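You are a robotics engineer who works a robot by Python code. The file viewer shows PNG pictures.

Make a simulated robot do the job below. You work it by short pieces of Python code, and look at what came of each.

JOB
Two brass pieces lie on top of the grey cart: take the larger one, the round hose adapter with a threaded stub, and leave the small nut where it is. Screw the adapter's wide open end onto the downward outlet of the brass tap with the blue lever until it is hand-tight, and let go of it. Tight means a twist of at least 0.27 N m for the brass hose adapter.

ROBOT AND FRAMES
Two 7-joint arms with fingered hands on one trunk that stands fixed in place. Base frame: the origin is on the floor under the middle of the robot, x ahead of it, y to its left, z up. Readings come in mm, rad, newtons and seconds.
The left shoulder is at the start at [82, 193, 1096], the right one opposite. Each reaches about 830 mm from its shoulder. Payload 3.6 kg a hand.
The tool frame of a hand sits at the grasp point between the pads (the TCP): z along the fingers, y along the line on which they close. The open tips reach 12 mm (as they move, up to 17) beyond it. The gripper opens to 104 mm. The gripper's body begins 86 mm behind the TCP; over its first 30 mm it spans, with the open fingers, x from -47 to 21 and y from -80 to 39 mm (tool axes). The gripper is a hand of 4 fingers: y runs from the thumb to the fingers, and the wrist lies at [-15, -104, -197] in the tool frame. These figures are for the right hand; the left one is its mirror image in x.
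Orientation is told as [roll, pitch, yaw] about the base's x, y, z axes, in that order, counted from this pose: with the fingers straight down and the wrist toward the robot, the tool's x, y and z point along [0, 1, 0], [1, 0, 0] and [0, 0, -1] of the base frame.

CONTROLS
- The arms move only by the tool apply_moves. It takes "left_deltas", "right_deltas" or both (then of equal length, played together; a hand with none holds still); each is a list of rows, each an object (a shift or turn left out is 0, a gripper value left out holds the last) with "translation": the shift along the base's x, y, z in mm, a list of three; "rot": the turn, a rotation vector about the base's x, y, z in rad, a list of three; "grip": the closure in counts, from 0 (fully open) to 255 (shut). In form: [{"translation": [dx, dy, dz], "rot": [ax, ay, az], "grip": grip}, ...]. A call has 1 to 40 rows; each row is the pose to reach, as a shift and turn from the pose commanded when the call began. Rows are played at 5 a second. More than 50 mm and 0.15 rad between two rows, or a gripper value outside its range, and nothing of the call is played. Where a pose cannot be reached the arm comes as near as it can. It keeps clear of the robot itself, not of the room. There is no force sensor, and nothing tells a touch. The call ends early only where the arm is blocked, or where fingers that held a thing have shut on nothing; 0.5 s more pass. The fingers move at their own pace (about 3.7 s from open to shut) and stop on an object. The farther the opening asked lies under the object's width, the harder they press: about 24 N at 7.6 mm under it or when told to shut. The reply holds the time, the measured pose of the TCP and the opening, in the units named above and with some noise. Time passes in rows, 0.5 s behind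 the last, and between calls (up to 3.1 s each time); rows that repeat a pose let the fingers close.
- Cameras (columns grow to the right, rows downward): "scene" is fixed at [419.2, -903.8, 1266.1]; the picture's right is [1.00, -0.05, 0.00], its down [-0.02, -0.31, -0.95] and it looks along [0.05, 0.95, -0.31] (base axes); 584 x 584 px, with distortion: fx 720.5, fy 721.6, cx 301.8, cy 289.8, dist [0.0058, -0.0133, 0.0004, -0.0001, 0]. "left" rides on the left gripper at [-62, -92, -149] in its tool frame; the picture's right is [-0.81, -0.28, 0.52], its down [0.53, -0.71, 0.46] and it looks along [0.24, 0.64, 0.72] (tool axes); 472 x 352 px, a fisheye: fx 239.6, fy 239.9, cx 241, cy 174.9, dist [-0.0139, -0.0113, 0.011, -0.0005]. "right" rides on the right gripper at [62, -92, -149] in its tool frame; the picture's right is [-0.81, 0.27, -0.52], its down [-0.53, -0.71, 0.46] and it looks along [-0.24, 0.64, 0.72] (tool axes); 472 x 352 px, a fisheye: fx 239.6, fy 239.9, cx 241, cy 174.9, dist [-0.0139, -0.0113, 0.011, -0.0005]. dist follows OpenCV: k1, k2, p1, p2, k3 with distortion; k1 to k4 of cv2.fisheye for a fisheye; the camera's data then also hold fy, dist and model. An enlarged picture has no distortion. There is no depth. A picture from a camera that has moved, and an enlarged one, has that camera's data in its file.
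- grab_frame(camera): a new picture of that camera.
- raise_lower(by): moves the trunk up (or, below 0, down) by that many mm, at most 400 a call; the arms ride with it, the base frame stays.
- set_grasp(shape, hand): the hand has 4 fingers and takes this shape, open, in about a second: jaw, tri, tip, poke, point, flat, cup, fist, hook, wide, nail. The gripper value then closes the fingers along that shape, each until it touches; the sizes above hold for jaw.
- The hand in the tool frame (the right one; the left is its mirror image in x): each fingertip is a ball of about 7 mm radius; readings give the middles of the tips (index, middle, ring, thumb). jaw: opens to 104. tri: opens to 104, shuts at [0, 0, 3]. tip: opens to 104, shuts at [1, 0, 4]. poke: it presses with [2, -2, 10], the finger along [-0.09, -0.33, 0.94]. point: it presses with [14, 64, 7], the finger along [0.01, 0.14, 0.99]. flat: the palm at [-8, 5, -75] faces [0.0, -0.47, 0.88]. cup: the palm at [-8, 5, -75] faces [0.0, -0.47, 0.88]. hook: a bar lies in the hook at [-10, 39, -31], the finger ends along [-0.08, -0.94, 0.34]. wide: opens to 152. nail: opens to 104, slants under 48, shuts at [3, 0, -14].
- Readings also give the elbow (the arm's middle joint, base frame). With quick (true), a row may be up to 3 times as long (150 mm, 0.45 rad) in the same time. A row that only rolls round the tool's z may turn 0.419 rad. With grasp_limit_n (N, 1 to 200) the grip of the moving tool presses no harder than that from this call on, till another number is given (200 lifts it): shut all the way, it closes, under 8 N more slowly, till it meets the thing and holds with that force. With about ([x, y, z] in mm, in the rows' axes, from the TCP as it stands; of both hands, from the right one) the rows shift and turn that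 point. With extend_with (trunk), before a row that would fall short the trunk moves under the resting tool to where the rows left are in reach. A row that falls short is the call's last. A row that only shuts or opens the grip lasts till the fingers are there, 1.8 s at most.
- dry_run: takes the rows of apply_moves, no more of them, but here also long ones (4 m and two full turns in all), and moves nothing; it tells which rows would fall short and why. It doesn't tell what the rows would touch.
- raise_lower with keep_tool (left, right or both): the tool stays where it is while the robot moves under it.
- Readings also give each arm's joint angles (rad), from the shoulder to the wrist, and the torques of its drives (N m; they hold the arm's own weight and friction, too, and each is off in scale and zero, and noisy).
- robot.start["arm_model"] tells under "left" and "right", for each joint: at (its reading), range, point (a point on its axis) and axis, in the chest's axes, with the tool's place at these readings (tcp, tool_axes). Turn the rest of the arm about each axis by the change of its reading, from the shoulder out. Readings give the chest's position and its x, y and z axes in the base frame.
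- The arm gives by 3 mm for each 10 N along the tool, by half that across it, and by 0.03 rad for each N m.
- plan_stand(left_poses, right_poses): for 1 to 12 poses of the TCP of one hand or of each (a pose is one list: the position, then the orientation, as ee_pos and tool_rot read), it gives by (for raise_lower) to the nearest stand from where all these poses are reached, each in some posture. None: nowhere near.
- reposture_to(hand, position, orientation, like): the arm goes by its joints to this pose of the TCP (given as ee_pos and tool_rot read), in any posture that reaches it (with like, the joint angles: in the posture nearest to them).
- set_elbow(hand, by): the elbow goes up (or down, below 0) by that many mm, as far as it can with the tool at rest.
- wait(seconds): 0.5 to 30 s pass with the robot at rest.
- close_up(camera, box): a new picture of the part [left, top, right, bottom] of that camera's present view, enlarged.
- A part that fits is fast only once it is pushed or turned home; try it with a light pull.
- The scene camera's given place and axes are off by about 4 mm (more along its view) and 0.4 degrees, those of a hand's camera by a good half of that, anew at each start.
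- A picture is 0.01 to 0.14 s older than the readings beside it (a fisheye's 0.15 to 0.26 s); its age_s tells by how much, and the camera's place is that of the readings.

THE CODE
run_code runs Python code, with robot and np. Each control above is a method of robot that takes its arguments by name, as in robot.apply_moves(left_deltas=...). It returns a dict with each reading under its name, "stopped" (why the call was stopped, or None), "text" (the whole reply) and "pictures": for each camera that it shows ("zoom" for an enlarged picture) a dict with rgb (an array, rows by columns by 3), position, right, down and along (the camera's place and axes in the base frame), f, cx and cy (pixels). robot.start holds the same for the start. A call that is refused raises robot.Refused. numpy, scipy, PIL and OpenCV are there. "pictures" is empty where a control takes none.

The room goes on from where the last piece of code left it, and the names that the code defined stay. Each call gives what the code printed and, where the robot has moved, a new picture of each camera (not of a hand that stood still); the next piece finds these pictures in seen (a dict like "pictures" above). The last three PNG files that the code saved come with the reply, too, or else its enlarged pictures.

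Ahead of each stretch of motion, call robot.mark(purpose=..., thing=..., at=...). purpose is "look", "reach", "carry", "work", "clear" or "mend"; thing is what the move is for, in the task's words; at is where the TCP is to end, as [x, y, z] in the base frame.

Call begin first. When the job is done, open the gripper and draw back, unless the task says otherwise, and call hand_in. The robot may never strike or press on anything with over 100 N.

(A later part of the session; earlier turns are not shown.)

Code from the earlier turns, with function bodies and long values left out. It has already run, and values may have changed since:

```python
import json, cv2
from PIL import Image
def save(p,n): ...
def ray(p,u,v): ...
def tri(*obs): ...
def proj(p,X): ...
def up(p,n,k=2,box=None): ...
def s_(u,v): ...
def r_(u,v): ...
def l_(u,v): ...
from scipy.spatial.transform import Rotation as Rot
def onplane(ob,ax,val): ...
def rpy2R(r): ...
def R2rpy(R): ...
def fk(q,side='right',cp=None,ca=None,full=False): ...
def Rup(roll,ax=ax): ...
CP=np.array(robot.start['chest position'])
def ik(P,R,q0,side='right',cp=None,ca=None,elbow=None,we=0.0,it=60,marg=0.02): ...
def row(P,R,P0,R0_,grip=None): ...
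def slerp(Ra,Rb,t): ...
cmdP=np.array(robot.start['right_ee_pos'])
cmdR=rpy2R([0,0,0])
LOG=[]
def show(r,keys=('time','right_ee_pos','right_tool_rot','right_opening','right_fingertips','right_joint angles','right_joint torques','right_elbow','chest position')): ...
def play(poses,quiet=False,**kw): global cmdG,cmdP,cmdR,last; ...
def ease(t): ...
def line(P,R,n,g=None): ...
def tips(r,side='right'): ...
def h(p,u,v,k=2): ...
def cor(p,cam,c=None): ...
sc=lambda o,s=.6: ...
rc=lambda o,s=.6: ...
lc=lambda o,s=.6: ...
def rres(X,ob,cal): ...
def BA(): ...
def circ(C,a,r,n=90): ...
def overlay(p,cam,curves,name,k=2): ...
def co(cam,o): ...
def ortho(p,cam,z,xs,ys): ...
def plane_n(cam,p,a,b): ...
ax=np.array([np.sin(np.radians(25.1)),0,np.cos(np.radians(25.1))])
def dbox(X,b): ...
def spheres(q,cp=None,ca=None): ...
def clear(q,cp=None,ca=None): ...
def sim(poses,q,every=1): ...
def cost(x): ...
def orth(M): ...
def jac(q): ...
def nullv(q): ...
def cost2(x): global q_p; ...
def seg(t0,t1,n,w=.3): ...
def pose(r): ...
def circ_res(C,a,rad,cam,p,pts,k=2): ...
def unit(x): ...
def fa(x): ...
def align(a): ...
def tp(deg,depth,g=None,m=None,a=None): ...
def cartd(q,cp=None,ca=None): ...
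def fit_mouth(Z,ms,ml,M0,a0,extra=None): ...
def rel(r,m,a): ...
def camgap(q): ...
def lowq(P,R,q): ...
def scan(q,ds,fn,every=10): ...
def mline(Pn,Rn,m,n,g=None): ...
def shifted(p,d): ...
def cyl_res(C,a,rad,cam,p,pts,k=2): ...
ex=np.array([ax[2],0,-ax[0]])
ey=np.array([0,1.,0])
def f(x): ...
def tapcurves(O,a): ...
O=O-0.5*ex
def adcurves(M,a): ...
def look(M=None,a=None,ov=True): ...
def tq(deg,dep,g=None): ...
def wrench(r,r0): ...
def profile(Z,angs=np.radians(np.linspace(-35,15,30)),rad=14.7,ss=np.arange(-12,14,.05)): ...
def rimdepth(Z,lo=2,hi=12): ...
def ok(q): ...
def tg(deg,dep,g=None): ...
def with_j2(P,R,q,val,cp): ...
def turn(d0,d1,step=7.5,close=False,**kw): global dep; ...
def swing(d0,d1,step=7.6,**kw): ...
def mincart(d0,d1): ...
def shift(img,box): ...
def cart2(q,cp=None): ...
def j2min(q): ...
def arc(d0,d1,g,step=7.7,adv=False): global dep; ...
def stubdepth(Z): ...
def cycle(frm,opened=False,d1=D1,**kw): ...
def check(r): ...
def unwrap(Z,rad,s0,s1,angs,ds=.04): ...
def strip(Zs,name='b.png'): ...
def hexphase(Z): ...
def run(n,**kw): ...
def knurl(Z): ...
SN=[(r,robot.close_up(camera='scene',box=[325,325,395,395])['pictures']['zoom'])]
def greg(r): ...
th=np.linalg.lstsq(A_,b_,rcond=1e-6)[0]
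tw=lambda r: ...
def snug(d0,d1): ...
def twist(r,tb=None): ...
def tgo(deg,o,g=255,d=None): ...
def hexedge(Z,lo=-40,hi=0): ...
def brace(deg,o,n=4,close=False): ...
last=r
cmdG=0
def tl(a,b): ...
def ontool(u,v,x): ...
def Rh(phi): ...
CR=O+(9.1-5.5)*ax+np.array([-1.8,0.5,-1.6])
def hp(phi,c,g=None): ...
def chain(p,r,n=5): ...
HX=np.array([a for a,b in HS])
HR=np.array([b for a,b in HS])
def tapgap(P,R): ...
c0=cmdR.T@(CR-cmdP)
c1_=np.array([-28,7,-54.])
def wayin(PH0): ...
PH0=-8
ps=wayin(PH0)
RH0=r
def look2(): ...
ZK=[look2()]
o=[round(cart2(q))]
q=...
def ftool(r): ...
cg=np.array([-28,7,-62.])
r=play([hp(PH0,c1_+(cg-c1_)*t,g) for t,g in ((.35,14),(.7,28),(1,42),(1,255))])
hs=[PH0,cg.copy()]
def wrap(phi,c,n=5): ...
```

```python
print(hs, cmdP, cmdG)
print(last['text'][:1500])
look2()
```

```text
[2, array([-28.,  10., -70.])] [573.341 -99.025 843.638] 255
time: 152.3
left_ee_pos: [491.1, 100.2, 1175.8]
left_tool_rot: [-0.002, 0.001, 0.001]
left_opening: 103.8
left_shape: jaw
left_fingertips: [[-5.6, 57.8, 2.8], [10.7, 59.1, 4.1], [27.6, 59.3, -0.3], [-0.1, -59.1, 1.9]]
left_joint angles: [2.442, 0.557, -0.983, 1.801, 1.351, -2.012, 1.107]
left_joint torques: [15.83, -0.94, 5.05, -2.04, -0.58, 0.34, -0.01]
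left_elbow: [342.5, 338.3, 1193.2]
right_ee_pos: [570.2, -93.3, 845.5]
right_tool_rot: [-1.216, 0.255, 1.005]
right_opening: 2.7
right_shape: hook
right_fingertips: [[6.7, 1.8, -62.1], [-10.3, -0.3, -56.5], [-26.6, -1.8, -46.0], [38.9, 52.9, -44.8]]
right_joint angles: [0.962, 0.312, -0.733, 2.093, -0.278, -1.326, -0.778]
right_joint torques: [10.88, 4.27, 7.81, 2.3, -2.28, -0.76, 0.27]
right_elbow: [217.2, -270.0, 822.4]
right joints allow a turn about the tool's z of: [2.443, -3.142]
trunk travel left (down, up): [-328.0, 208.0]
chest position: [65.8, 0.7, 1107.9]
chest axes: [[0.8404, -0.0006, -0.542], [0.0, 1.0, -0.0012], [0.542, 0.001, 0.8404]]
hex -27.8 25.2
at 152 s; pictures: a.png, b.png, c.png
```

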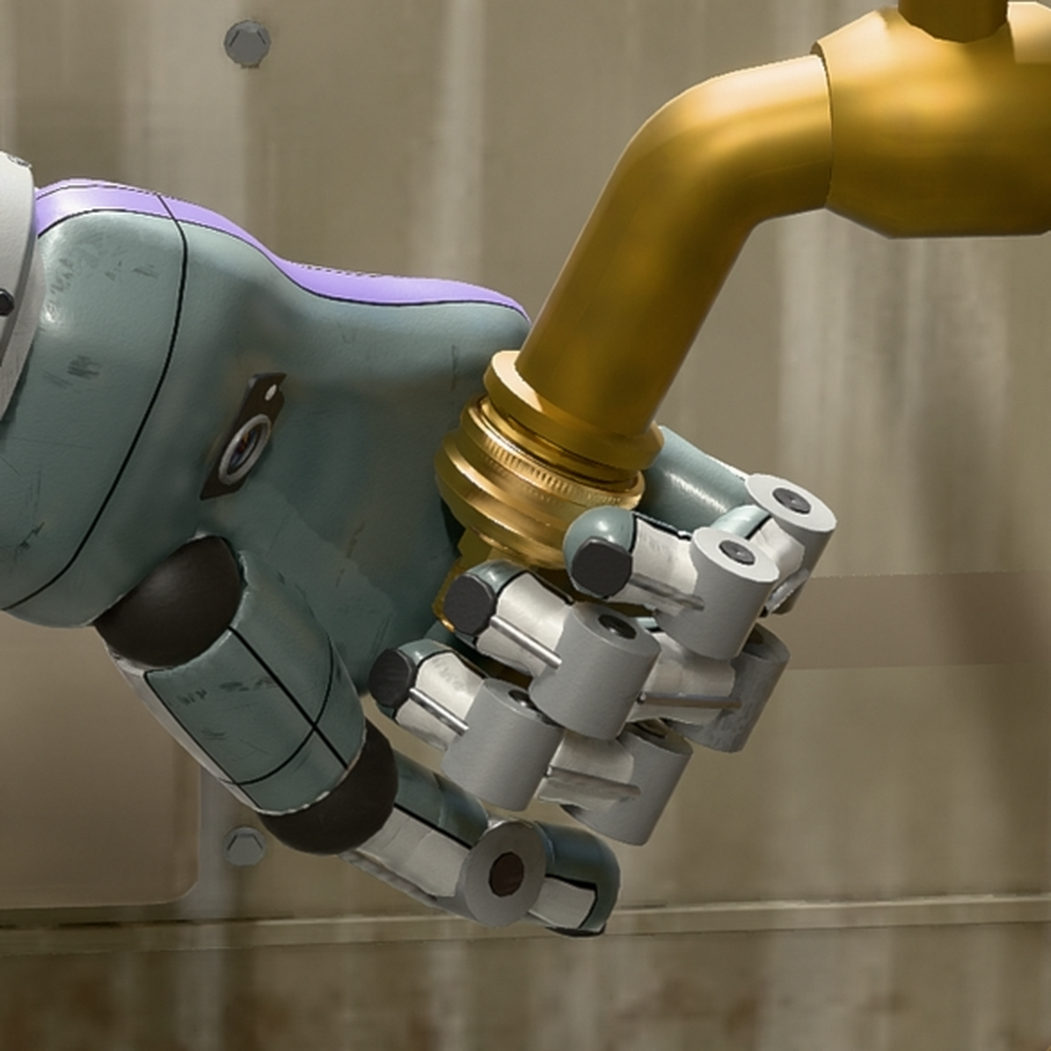

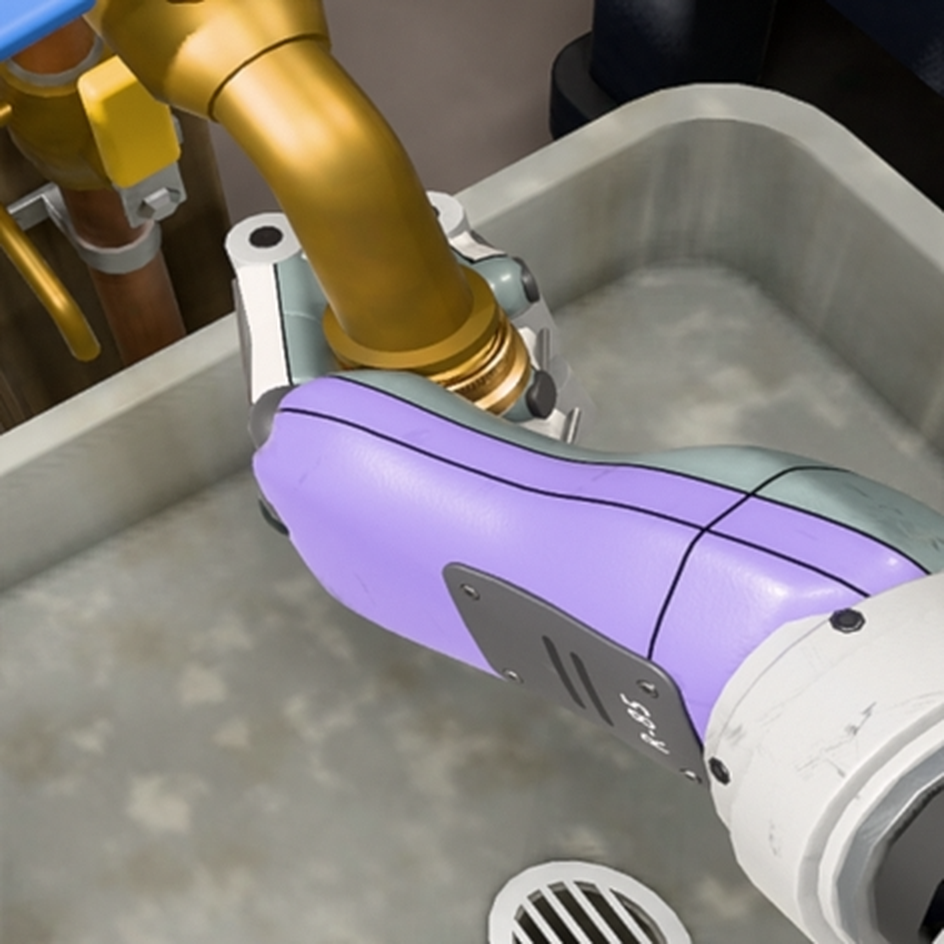

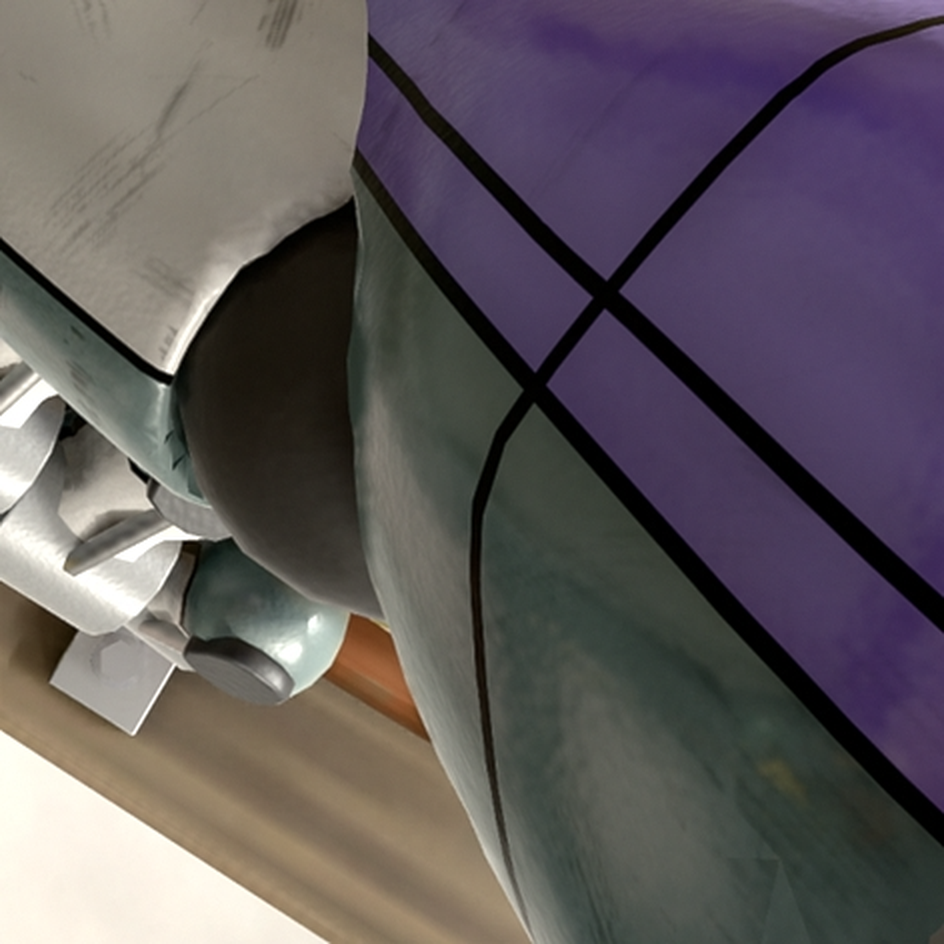

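```python
print(CR, PH0)
r=last
print(twist(r,np.array(RH0['right_joint torques'])+greg(r)@th-greg(RH0)@th))
for rr,_ in SN[-7:]:
    print(rr['time'],rr['right_ee_pos'],rr['right_tool_rot'],rr['right_joint torques'],rr['right_fingertips'][:3])
```

```text
[538.388 -50.8   890.932] -8
[  3.34  -13.738   0.787  -0.037  -0.012   0.158]
138.0 [533.0, -47.7, 890.4] [3.102, 0.357, 0.222] [8.14, -1.31, 0.5, 7.16, -2.3, -1.68, -0.13] [[9.7, 21.6, 4.3], [-10.0, 18.9, 5.1], [-25.1, -3.4, -66.3]]
139.5 [522.1, -47.9, 892.7] [-3.08, 0.328, 0.48] [10.35, 1.01, 4.05, 8.2, -1.85, -3.33, -0.18] [[12.8, 32.2, 5.8], [-8.9, 5.6, -1.4], [-25.1, -3.4, -66.3]]
144.1 [513.8, -48.8, 849.5] [-3.079, 0.312, 0.484] [9.22, 0.21, 3.26, 4.77, -0.42, -0.82, -0.02] [[8.5, 33.2, -15.9], [-10.7, 37.5, -10.5], [-27.9, 36.8, -13.2]]
148.1 [557.6, -93.3, 852.2] [-1.252, 0.303, 0.837] [10.39, -3.01, 2.98, 4.46, -0.76, 0.58, 0.14] [[8.5, 33.2, -15.9], [-10.1, 37.5, -10.3], [-29.0, 30.8, -14.6]]
150.8 [562.6, -99.2, 849.8] [-1.257, 0.307, 0.834] [11.45, -2.01, 3.45, 4.63, -0.97, 0.16, 0.11] [[8.4, 3.5, -52.5], [-10.4, 2.8, -50.0], [-26.8, 0.0, -43.3]]
152.3 [570.2, -93.3, 845.5] [-1.216, 0.255, 1.005] [10.88, 4.27, 7.81, 2.3, -2.28, -0.76, 0.27] [[6.7, 1.8, -62.1], [-10.3, -0.3, -56.5], [-26.6, -1.8, -46.0]]
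152.3 [570.2, -93.3, 845.5] [-1.216, 0.255, 1.005] [10.88, 4.27, 7.81, 2.3, -2.28, -0.76, 0.27] [[6.7, 1.8, -62.1], [-10.3, -0.3, -56.5], [-26.6, -1.8, -46.0]]
at 152 s; pictures: none, as the robot has not moved
```

```python
wrap(9,(-28,19,-76),6)
r=last
print(twist(r,np.array(RH0['right_joint torques'])+greg(r)@th-greg(RH0)@th))
```

```text
stopped: None
   time 154.0
   right_ee_pos [573.9, -88.6, 846.2]
   right_tool_rot [-1.2, 0.226, 1.107]
   right_opening 1.7
   right_fingertips [[8.6, -1.0, -64.7], [-9.2, -2.0, -65.3], [-26.8, -3.4, -48.2], [38.9, 52.9, -44.8]]
   right_joint angles [0.955, 0.377, -0.709, 2.115, -0.155, -1.229, -0.803]
   right_joint torques [10.72, 10.71, 13.06, -1.2, -3.9, -3.11, 0.36]
   right_elbow [215.8, -289.7, 828.0]
   chest position [65.1, 3.0, 1107.1]
  err pos [-5.408 14.524  5.356] rot [-0.033 -0.008 -0.013]
force [  0.117 -20.861  17.89 ] cart 20 [ 3.14 -0.52]
hex -30.8 36.3
[  6.063 -26.804  -0.117  -0.103  -0.012  -0.446]
at 154 s; pictures: scene, right, a.png, b.png, c.png
```

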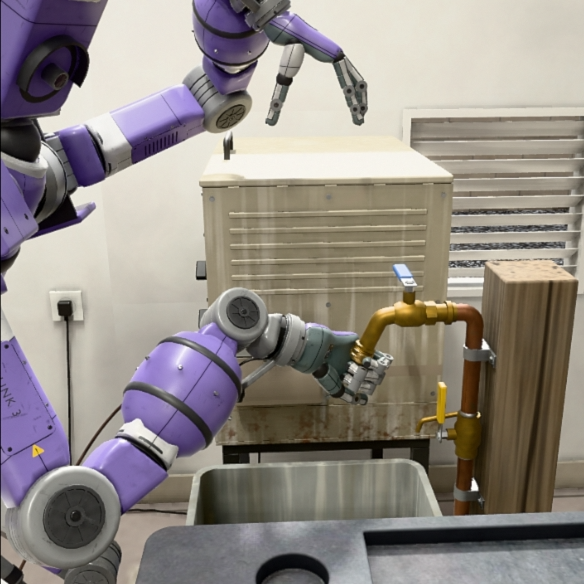

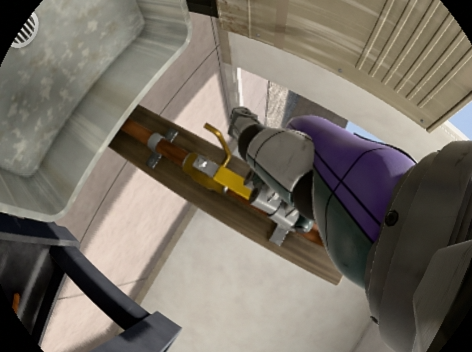

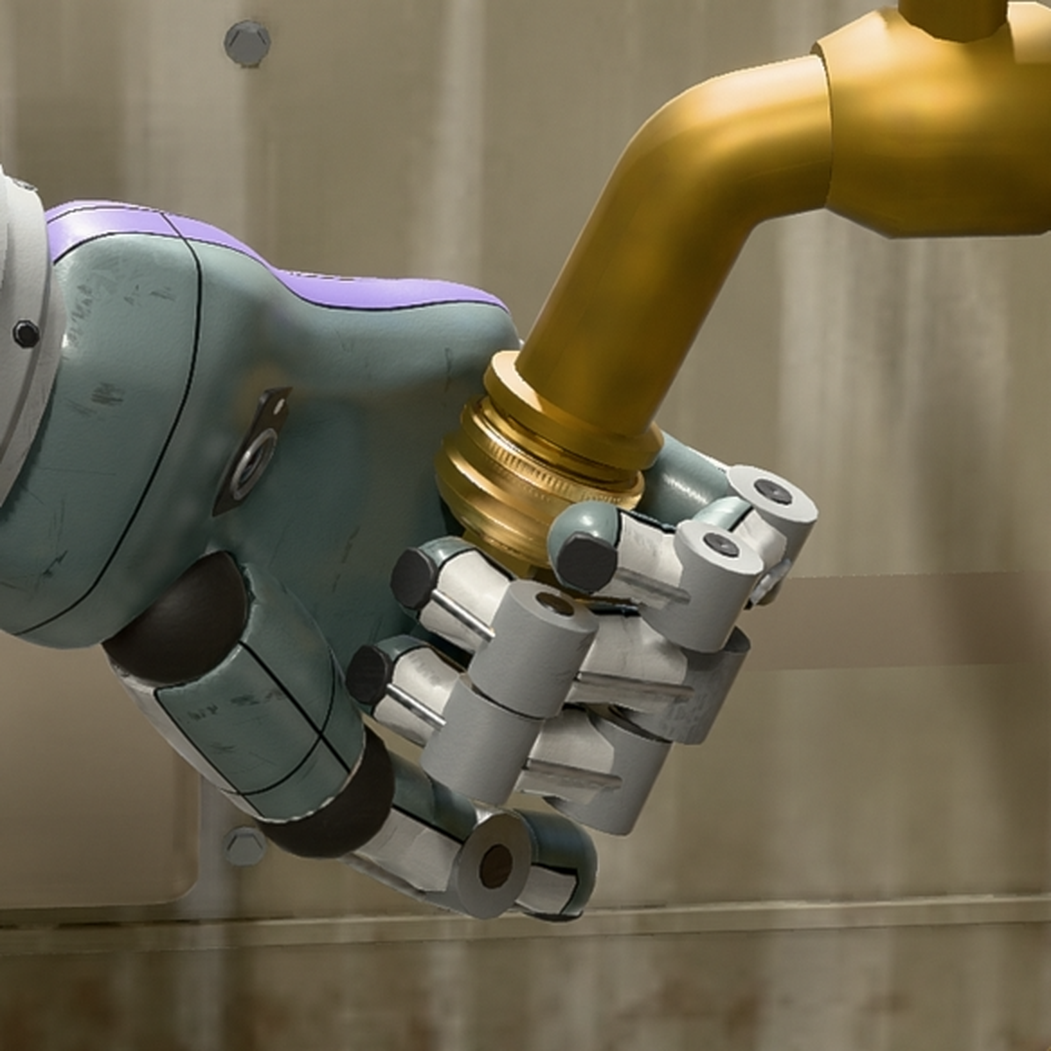

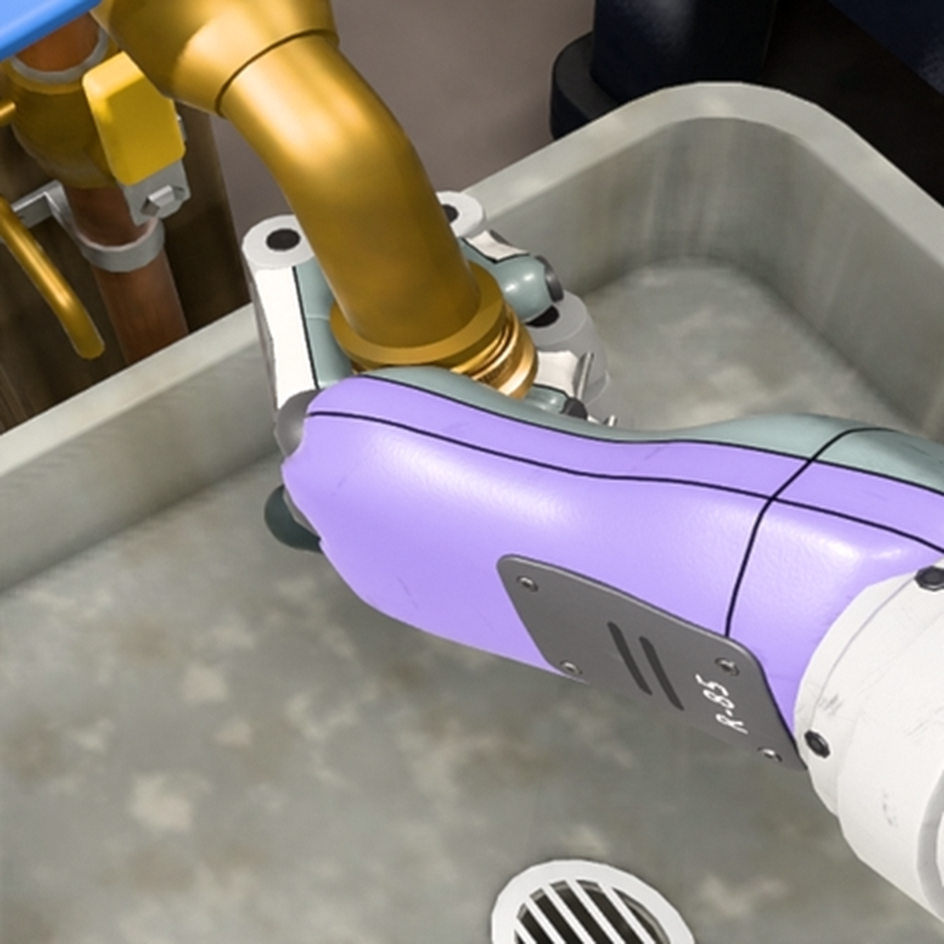

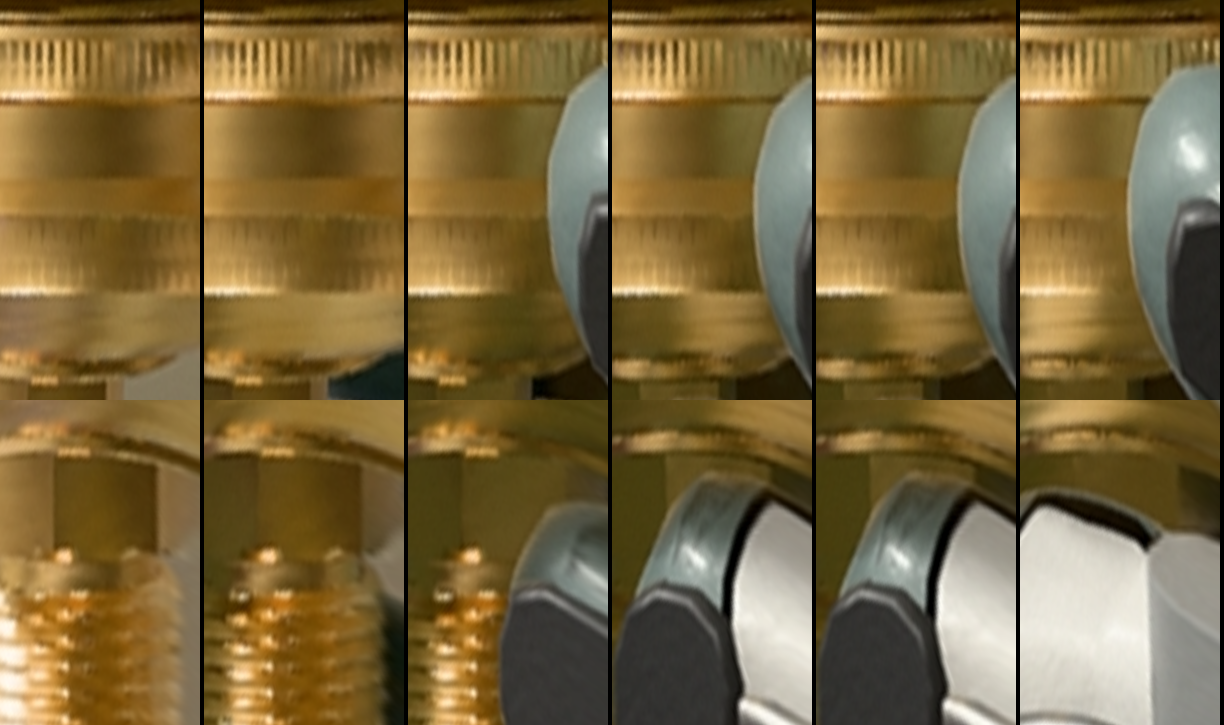

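```python
def kph(Z,lo=-22,hi=8):
    angs=np.arange(lo,hi,.1);ss,im=unwrap(Z,14.7,7.0,8.4,angs);g=im.astype(np.float32).mean(2).mean(0)
    g=g-cv2.GaussianBlur(g[None],(0,0),25)[0];g*=np.hanning(len(g))
    Ps=np.arange(2.5,8,.02);A=np.array([np.sum(g*np.exp(-2j*np.pi*angs/p)) for p in Ps]);i=np.argmax(abs(A))
    return angs,g,Ps[i]
for rr,Z in SN[-12:]:
    angs,g,p=kph(Z);print(rr['time'],round(p,2),[round(float(-np.angle(np.sum(g*np.exp(-2j*np.pi*(angs+7)/pp)))/2/np.pi*pp),2) for pp in (4.5,5.0)])
ims=[]
for rr,Z in SN[-6:]:
    ss,im=unwrap(Z,14.7,6,9.5,np.arange(-60,40,.08));ims.append(cv2.resize(im,(1250,70)))
for rr,Z in SN[-6:]:
    ss,im=unwrap(Z,6.2,-11.4,-7.5,np.arange(-60,60,.1));ims.append(cv2.resize(np.clip(im*2.2,0,255).astype(np.uint8),(1250,110)))
Image.fromarray(np.vstack(ims).astype(np.uint8)).save('c.png')
```

```text
129.7 3.68 [2.1, 2.04]
130.7 3.7 [-2.23, -1.45]
131.8 3.66 [2.2, -0.55]
135.1 3.68 [2.15, 2.2]
138.0 3.68 [2.14, 2.34]
139.5 3.68 [2.17, -2.41]
144.1 3.68 [2.17, 2.48]
148.1 3.68 [2.15, -2.43]
150.8 3.68 [-2.2, -2.13]
152.3 3.68 [-2.22, -1.99]
152.3 3.68 [-2.22, -2.01]
154.0 3.7 [-2.17, -2.08]
at 154 s; pictures: c.png
```

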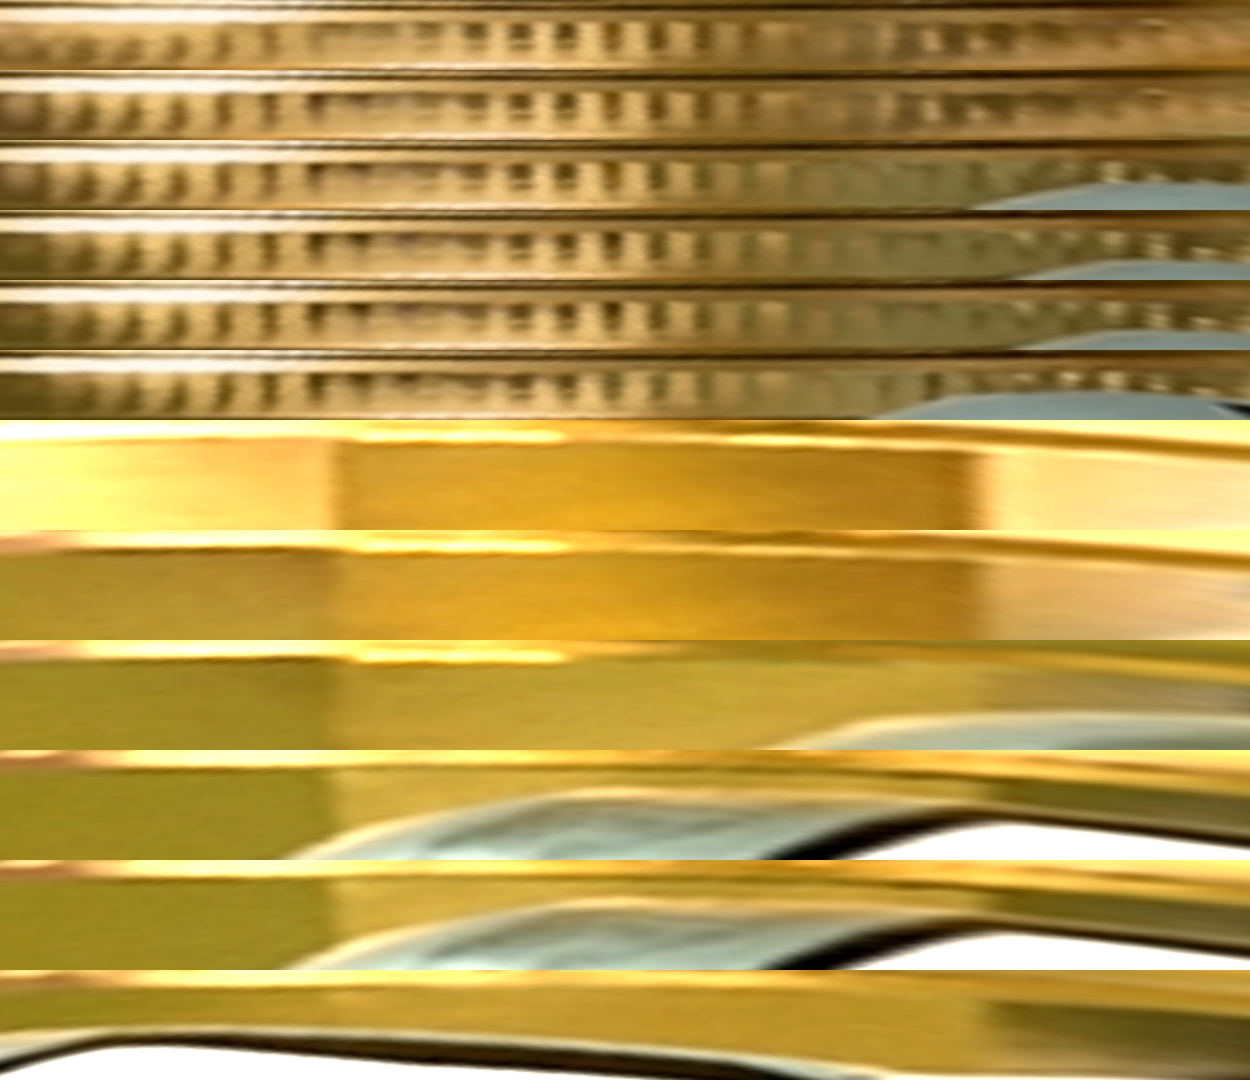

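```python
for rr,Z in SN[-5:]:
    P=np.array(rr['right_ee_pos']);R=rpy2R(rr['right_tool_rot']);c=R.T@(CR-P)
    rv=Rot.from_matrix(R@Rh(0).T).as_rotvec()
    print(rr['time'],'c',c.round(1),'n',round(c@[0,-.47,.88],1),'t',round(c@[0,.88,.47],1),'phi',np.degrees(rv@np.stack([ex,ey,ax],1)).round(1),'ringtip dist',round(np.linalg.norm((np.array(rr['right_fingertips'][2])-c)[1:]),1),'ang',round(np.degrees(np.arctan2(*(np.array(rr['right_fingertips'][2])-c)[1:])),1),ftool(rr).round(1))
q=last['right_joint angles'];p,R,pts,axs=fk(q,'right',last['chest position'],last['chest axes'],True)
J=np.c_[np.cross(axs,CR-pts)/1000,axs]@np.kron(np.eye(2),np.stack([ex,ey,ax],1));print(J.round(3))
print(np.array(last['right_joint torques'])-(np.array(RH0['right_joint torques'])+greg(last)@th-greg(RH0)@th))
print(robot.start['arm_model']['right'].keys() if isinstance(robot.start['arm_model']['right'],dict) else '')
print(HX.round(),HR)
```

```text
148.1 c [-27.    6.3 -53.9] n -50.4 t -19.8 phi [-0.  -0.1 -8. ] ringtip dist 46.3 ang 31.9 [-0.  0.  0.]
150.8 c [-27.3   6.2 -61.9] n -57.4 t -23.6 phi [-0.3 -0.2 -8.2] ringtip dist 19.6 ang -18.5 [-0.4 -1.7 -0. ]
152.3 c [-28.4   6.8 -63.5] n -59.0 t -23.9 phi [-0.8 -0.2  1.6] ringtip dist 19.5 ang -26.1 [ -0.8 -10.6   9.4]
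152.3 c [-28.4   6.8 -63.5] n -59.0 t -23.9 phi [-0.8 -0.2  1.6] ringtip dist 19.5 ang -26.1 [ -0.8 -10.6   9.4]
154.0 c [-26.7   7.4 -62.6] n -58.6 t -22.9 phi [-1.4 -0.3  7.5] ringtip dist 18.0 ang -36.9 [  0.1 -20.9  17.9]
[[-0.008  0.001  0.501 -0.001 -1.     0.003]
 [ 0.102 -0.361 -0.094 -0.682 -0.001 -0.732]
 [ 0.085 -0.322  0.28   0.68  -0.371 -0.633]
 [-0.294  0.133  0.246  0.238 -0.704  0.669]
 [-0.012  0.11  -0.114  0.241  0.71   0.662]
 [-0.032  0.121  0.122  0.091 -0.695  0.713]
 [ 0.002 -0.012  0.01   0.991  0.132  0.003]]
[ 0.445 11.589  9.303 -5.675 -3.288 -3.795  0.218]
dict_keys(['at', 'range', 'point', 'axis', 'slides', 'tcp', 'tool_axes'])
[[ -29.   30.  -81.]
 [ -29.   37.  -72.]
 [ -29.   44.  -64.]
 [ -29.   50.  -55.]
 [ -29.   57.  -46.]
 [ -29.   57.  -46.]
 [ -29.   55.  -40.]
 [ -28.   53.  -34.]
 [ -28.   51.  -27.]
 [ -28.   49.  -21.]
 [ -28.   49.  -21.]
 [ -28.   46.  -19.]
 [ -28.   43.  -17.]
 [ -28.   40.  -15.]
 [ -28.   37.  -13.]
 [ -10.   33.  -80.]
 [ -10.   40.  -71.]
 [ -10.   46.  -62.]
 [ -10.   52.  -52.]
 [ -10.   59.  -43.]
 [ -10.   59.  -43.]
 [ -10.   57.  -37.]
 [ -10.   54.  -30.]
 [ -10.   52.  -24.]
 [ -10.   50.  -18.]
 [ -10.   50.  -18.]
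 [ -10.   47.  -16.]
 [ -10.   44.  -14.]
 [ -11.   40.  -12.]
 [ -11.   37.  -10.]
 [   9.   32.  -84.]
 [   9.   38.  -74.]
 [   9.   45.  -65.]
 [   9.   52.  -56.]
 [   9.   58.  -46.]
 [   9.   58.  -46.]
 [   9.   55.  -40.]
 [   9.   52.  -34.]
 [   9.   50.  -29.]
 [   9.   47.  -23.]
 [   9.   47.  -23.]
 [   9.   44.  -21.]
 [   9.   40.  -20.]
 [   9.   36.  -18.]
 [   9.   33.  -16.]
 [   9.  -33.  -95.]
 [  14.  -24.  -89.]
 [  20.  -16.  -82.]
 [  26.   -8.  -76.]
 [  31.    1.  -70.]
 [  31.    1.  -70.]
 [  34.    8.  -66.]
 [  36.   14.  -62.]
 [  38.   20.  -59.]
 [  41.   27.  -55.]
 [  41.   27.  -55.]
 [  43.   32.  -52.]
 [  46.   38.  -48.]
 [  48.   44.  -45.]
 [  50.   49.  -42.]
 [ -30.   18.  -88.]
 [ -30.   14.  -88.]
 [ -30.   10.  -89.]
 [ -30.    7.  -90.]
 [ -30.    3.  -90.]
 [ -30.    3.  -90.]
 [ -30.   -3.  -94.]
 [ -30.   -8.  -99.]
 [ -30.  -14. -104.]
 [ -30.  -20. -108.]
 [ -30.  -20. -108.]
 [ -30.  -28. -109.]
 [ -30.  -35. -110.]
 [ -30.  -42. -111.]
 [ -30.  -50. -112.]
 [ -13.   18.  -88.]
 [ -13.   14.  -88.]
 [ -13.   10.  -89.]
 [ -13.    7.  -90.]
 [ -13.    3.  -90.]
 [ -13.    3.  -90.]
 [ -13.   -3.  -94.]
 [ -13.   -8.  -99.]
 [ -13.  -14. -104.]
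 [ -13.  -20. -108.]
 [ -13.  -20. -108.]
 [ -13.  -28. -109.]
 [ -13.  -35. -110.]
 [ -13.  -42. -111.]
 [ -13.  -50. -112.]
 [   4.   18.  -88.]
 [   4.   14.  -88.]
 [   4.   10.  -89.]
 [   4.    7.  -90.]
 [   4.    3.  -90.]
 [   4.    3.  -90.]
 [   4.   -3.  -94.]
 [   4.   -8.  -99.]
 [   4.  -14. -104.]
 [   4.  -20. -108.]
 [   4.  -20. -108.]
 [   4.  -28. -109.]
 [   4.  -35. -110.]
 [   4.  -42. -111.]
 [   4.  -50. -112.]] [ 9  9  9  9  9  9  9  9  9  9  9  9  9  9  9  9  9  9  9  9  9  9  9  9
  9  9  9  9  9  9  9  9  9  9  9  9  9  9  9  9  9  9  9  9  9 12 12 12
 12 12 12 12 12 12 12 12 12 12 12 12 16 16 16 16 16 16 16 16 16 16 16 16
 16 16 16 16 16 16 16 16 16 16 16 16 16 16 16 16 16 16 16 16 16 16 16 16
 16 16 16 16 16 16 16 16 16]
at 154 s; pictures: none, as the robot has not moved
```

```python
q0=np.array(last['right_joint angles']);P0=np.array(last['right_ee_pos']);R0=rpy2R(last['right_tool_rot'])
Pm,Rm=fk(q0)[:2]
def turned(d):
    Q=Rot.from_rotvec(ax*np.radians(d)).as_matrix();return CR+Q@(Pm-CR),Q@Rm
def nulls(q):
    p,R,pts,axs=fk(q,full=True);J=np.c_[np.cross(axs,p-pts)/1000,axs].T;n=np.linalg.svd(J)[2][-1]
    dz=fk(q+1e-3*n,full=True)[2][3][2]-pts[3][2];return n*np.sign(dz)
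for s in (-8,-6,-4,-2,0,2,4,6,8):
    q=q0.copy()
    for i in range(abs(s)): q=ik(Pm,Rm,q+np.sign(s)*.08*nulls(q),marg=0.0)[0]
    out=[]
    for d in (0,5,10,15,20,30):
        q,ep,er,pts=ik(*turned(d),q,marg=0.0);out.append((d,pts[3].round().astype(int).tolist(),round(cart2(q)),round(camgap(q))))
    print(s,out)
print(clear(q0))
```

```text
-8 [(0, [164, -200, 795], 104, -3), (5, [166, -216, 796], 94, 0), (10, [168, -232, 798], 85, 4), (15, [171, -248, 802], 71, 8), (20, [175, -265, 807], 54, 12), (30, [184, -298, 820], 21, 21)]
-6 [(0, [176, -225, 800], 80, -2), (5, [177, -240, 802], 72, 1), (10, [178, -256, 806], 65, 5), (15, [180, -272, 810], 51, 10), (20, [183, -288, 816], 38, 15), (30, [192, -321, 833], 8, 24)]
-4 [(0, [188, -249, 807], 58, -1), (5, [188, -263, 811], 53, 3), (10, [189, -279, 815], 44, 8), (15, [190, -294, 821], 32, 13), (20, [193, -310, 828], 20, 19), (30, [201, -341, 848], -5, 27)]
-2 [(0, [201, -270, 818], 37, 2), (5, [200, -285, 821], 35, 6), (10, [200, -299, 827], 24, 11), (15, [200, -314, 833], 14, 17), (20, [202, -329, 841], 6, 22), (30, [210, -358, 863], -10, 30)]
0 [(0, [214, -290, 830], 20, 5), (5, [212, -304, 834], 15, 10), (10, [211, -318, 840], 6, 15), (15, [211, -332, 847], -1, 21), (20, [212, -345, 856], -4, 25), (30, [219, -372, 879], -4, 33)]
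2 [(0, [227, -307, 844], 5, 9), (5, [224, -321, 849], -4, 14), (10, [222, -334, 855], -10, 20), (15, [221, -347, 862], -10, 23), (20, [222, -360, 871], -8, 27), (30, [227, -383, 894], 0, 36)]
4 [(0, [240, -322, 859], -11, 14), (5, [236, -336, 865], -17, 19), (10, [234, -348, 871], -16, 23), (15, [232, -360, 878], -11, 26), (20, [231, -372, 887], -6, 30), (30, [235, -392, 909], 8, 38)]
6 [(0, [253, -335, 876], -17, 18), (5, [248, -348, 881], -17, 22), (10, [245, -360, 887], -11, 26), (15, [242, -371, 895], -4, 29), (20, [240, -381, 903], 2, 33), (30, [242, -399, 923], 18, 41)]
8 [(0, [265, -345, 893], -9, 22), (5, [260, -358, 898], -4, 25), (10, [255, -369, 904], 1, 29), (15, [252, -380, 911], 7, 32), (20, [249, -389, 919], 14, 36), (30, [249, -404, 937], 28, 43)]
{'cart': 45, 'cab': 193, 'box': 145, 'rimN': 167, 'rimR': 167, 'rimL': 255, 'post': 49, 'tap': 11}
at 154 s; pictures: none, as the robot has not moved
```

```python
for P,R,r in LOG:
    q=r['right_joint angles'];g=camgap(q)
    if g<12: print(r['time'],round(g,1),np.round(q[4:],2),Rot.from_matrix(rpy2R(r['right_tool_rot'])@R.T).as_rotvec().round(3),r['right_joint torques'][4:],r['stopped'])
up(robot.close_up(camera='scene',box=[180,270,340,430])['pictures']['zoom'],'a.png',1.6)
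```

```text
18.5 -32.8 [-1.52 -2.02 -1.82] [-0.364  1.328 -0.984] [-0.88, -0.22, 0.04] None
20.2 8.9 [-1.44 -1.72 -2.29] [-0.942  1.259 -0.625] [-1.08, 0.08, -0.06] None
34.5 2.5 [-2.21 -1.12 -1.58] [-1.13   0.937 -0.842] [-0.7, -0.22, -0.06] None
148.1 -8.1 [-0.48 -1.5  -0.75] [-1.258 -0.07   1.126] [-0.76, 0.58, 0.14] None
150.8 -7.1 [-0.46 -1.48 -0.75] [-1.264 -0.067  1.125] [-0.97, 0.16, 0.11] None
152.3 0.2 [-0.28 -1.33 -0.78] [-1.239 -0.344  1.113] [-2.28, -0.76, 0.27] None
154.0 5.0 [-0.16 -1.23 -0.8 ] [-1.209 -0.52   1.086] [-3.9, -3.11, 0.36] None
at 154 s; pictures: a.png
```

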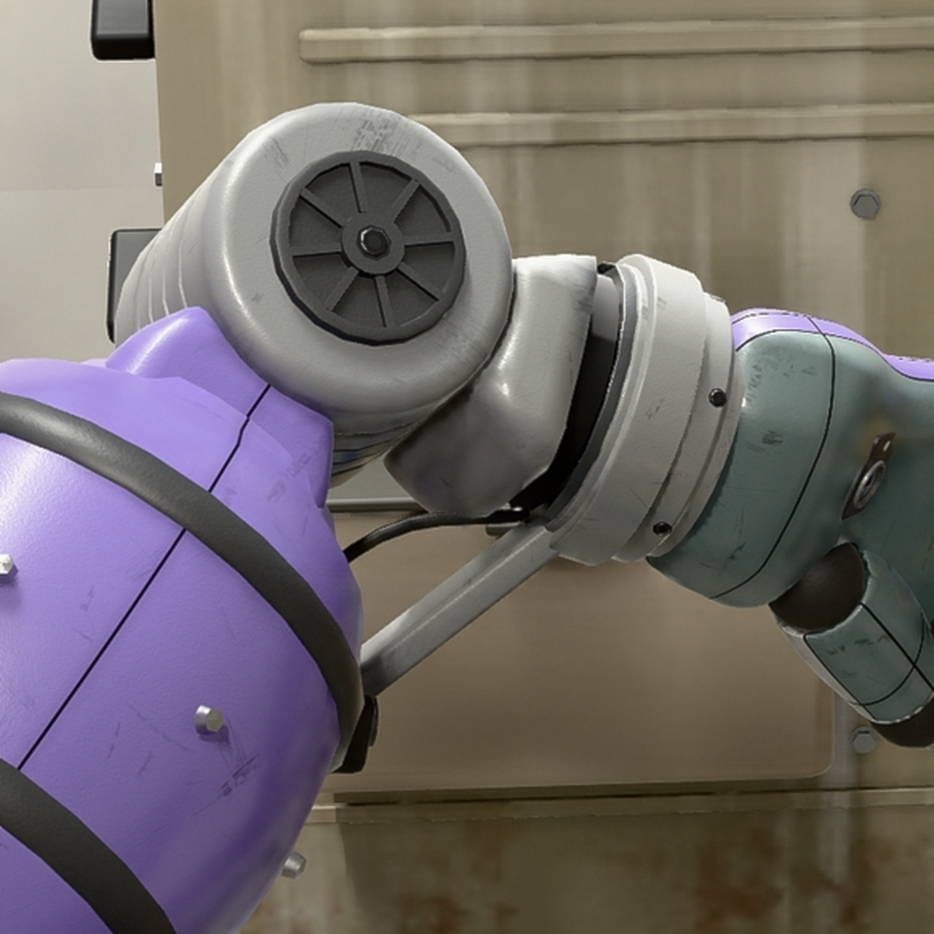

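```python
def hexview(n=5):
    ims=[]
    for rr,Z in SN[-n:]:
        ss,im=unwrap(Z,14.7,6,9.5,np.arange(-60,40,.08));ims.append(cv2.resize(im,(1200,70)))
    for rr,Z in SN[-n:]:
        ss,im=unwrap(Z,6.2,-11.4,-7.5,np.arange(-60,60,.1));ims.append(cv2.resize(np.clip(im*2.2,0,255).astype(np.uint8),(1200,110)))
    Image.fromarray(np.vstack(ims).astype(np.uint8)).save('c.png')
def inhand(rr):
    P=np.array(rr['right_ee_pos']);R=rpy2R(rr['right_tool_rot']);c=R.T@(CR-P)
    rv=Rot.from_matrix(R@Rh(0).T).as_rotvec()
    print(rr['time'],'c',c.round(1),'phi',np.degrees(rv@np.stack([ex,ey,ax],1)).round(1),'force',ftool(rr).round(1),'cart',round(cart2(rr['right_joint angles'])))
c0=hs[1].copy();c1=np.array([-28,28,-84.])
fs=[.3,.6,.85,1,1,1,1];ph=[9.5,10.5,11.5,13,14.7,16.3,17.5]
ps=[hp(p,c0+(c1-c0)*f,255) for f,p in zip(fs,ph)];hs[0],hs[1]=ph[-1],c1
robot.mark(purpose='work',thing='brass hose adapter',at=[float(x) for x in ps[-1][0]])
r=play(ps);inhand(r);print(shift(robot.grab_frame(camera='scene')['pictures']['scene']['rgb'],(245,548,335,580)))
ZK.append(look2());hexview()
```

```text
stopped: stopped in row 6 (right hand): the arm was blocked; the commanded pose is now the measured one
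   time 155.5
   right_ee_pos [575.6, -86.8, 845.9]
   right_tool_rot [-1.203, 0.219, 1.149]
   right_opening 1.5
   right_fingertips [[8.6, -1.0, -64.7], [-9.9, -3.1, -67.9], [-25.6, -5.9, -49.0], [38.9, 52.9, -44.8]]
   right_joint angles [0.956, 0.394, -0.707, 2.117, -0.115, -1.19, -0.82]
   right_joint torques [9.54, 3.31, 5.86, 3.45, -1.28, -0.4, 0.21]
   right_elbow [214.4, -295.2, 830.9]
   chest position [64.5, 1.0, 1107.0]
  err pos [-14.263  18.275  10.001] rot [-1.201 -0.665  0.992]
155.5 c [-59.3 -34.4  -2.9] phi [-92.4 -24.9  35.6] force [  1.9 -10.3   1.3] cart 20
[ 3.17 -0.51]
hex -24.7 21.3
at 155 s; pictures: scene, a.png, b.png, c.png
```

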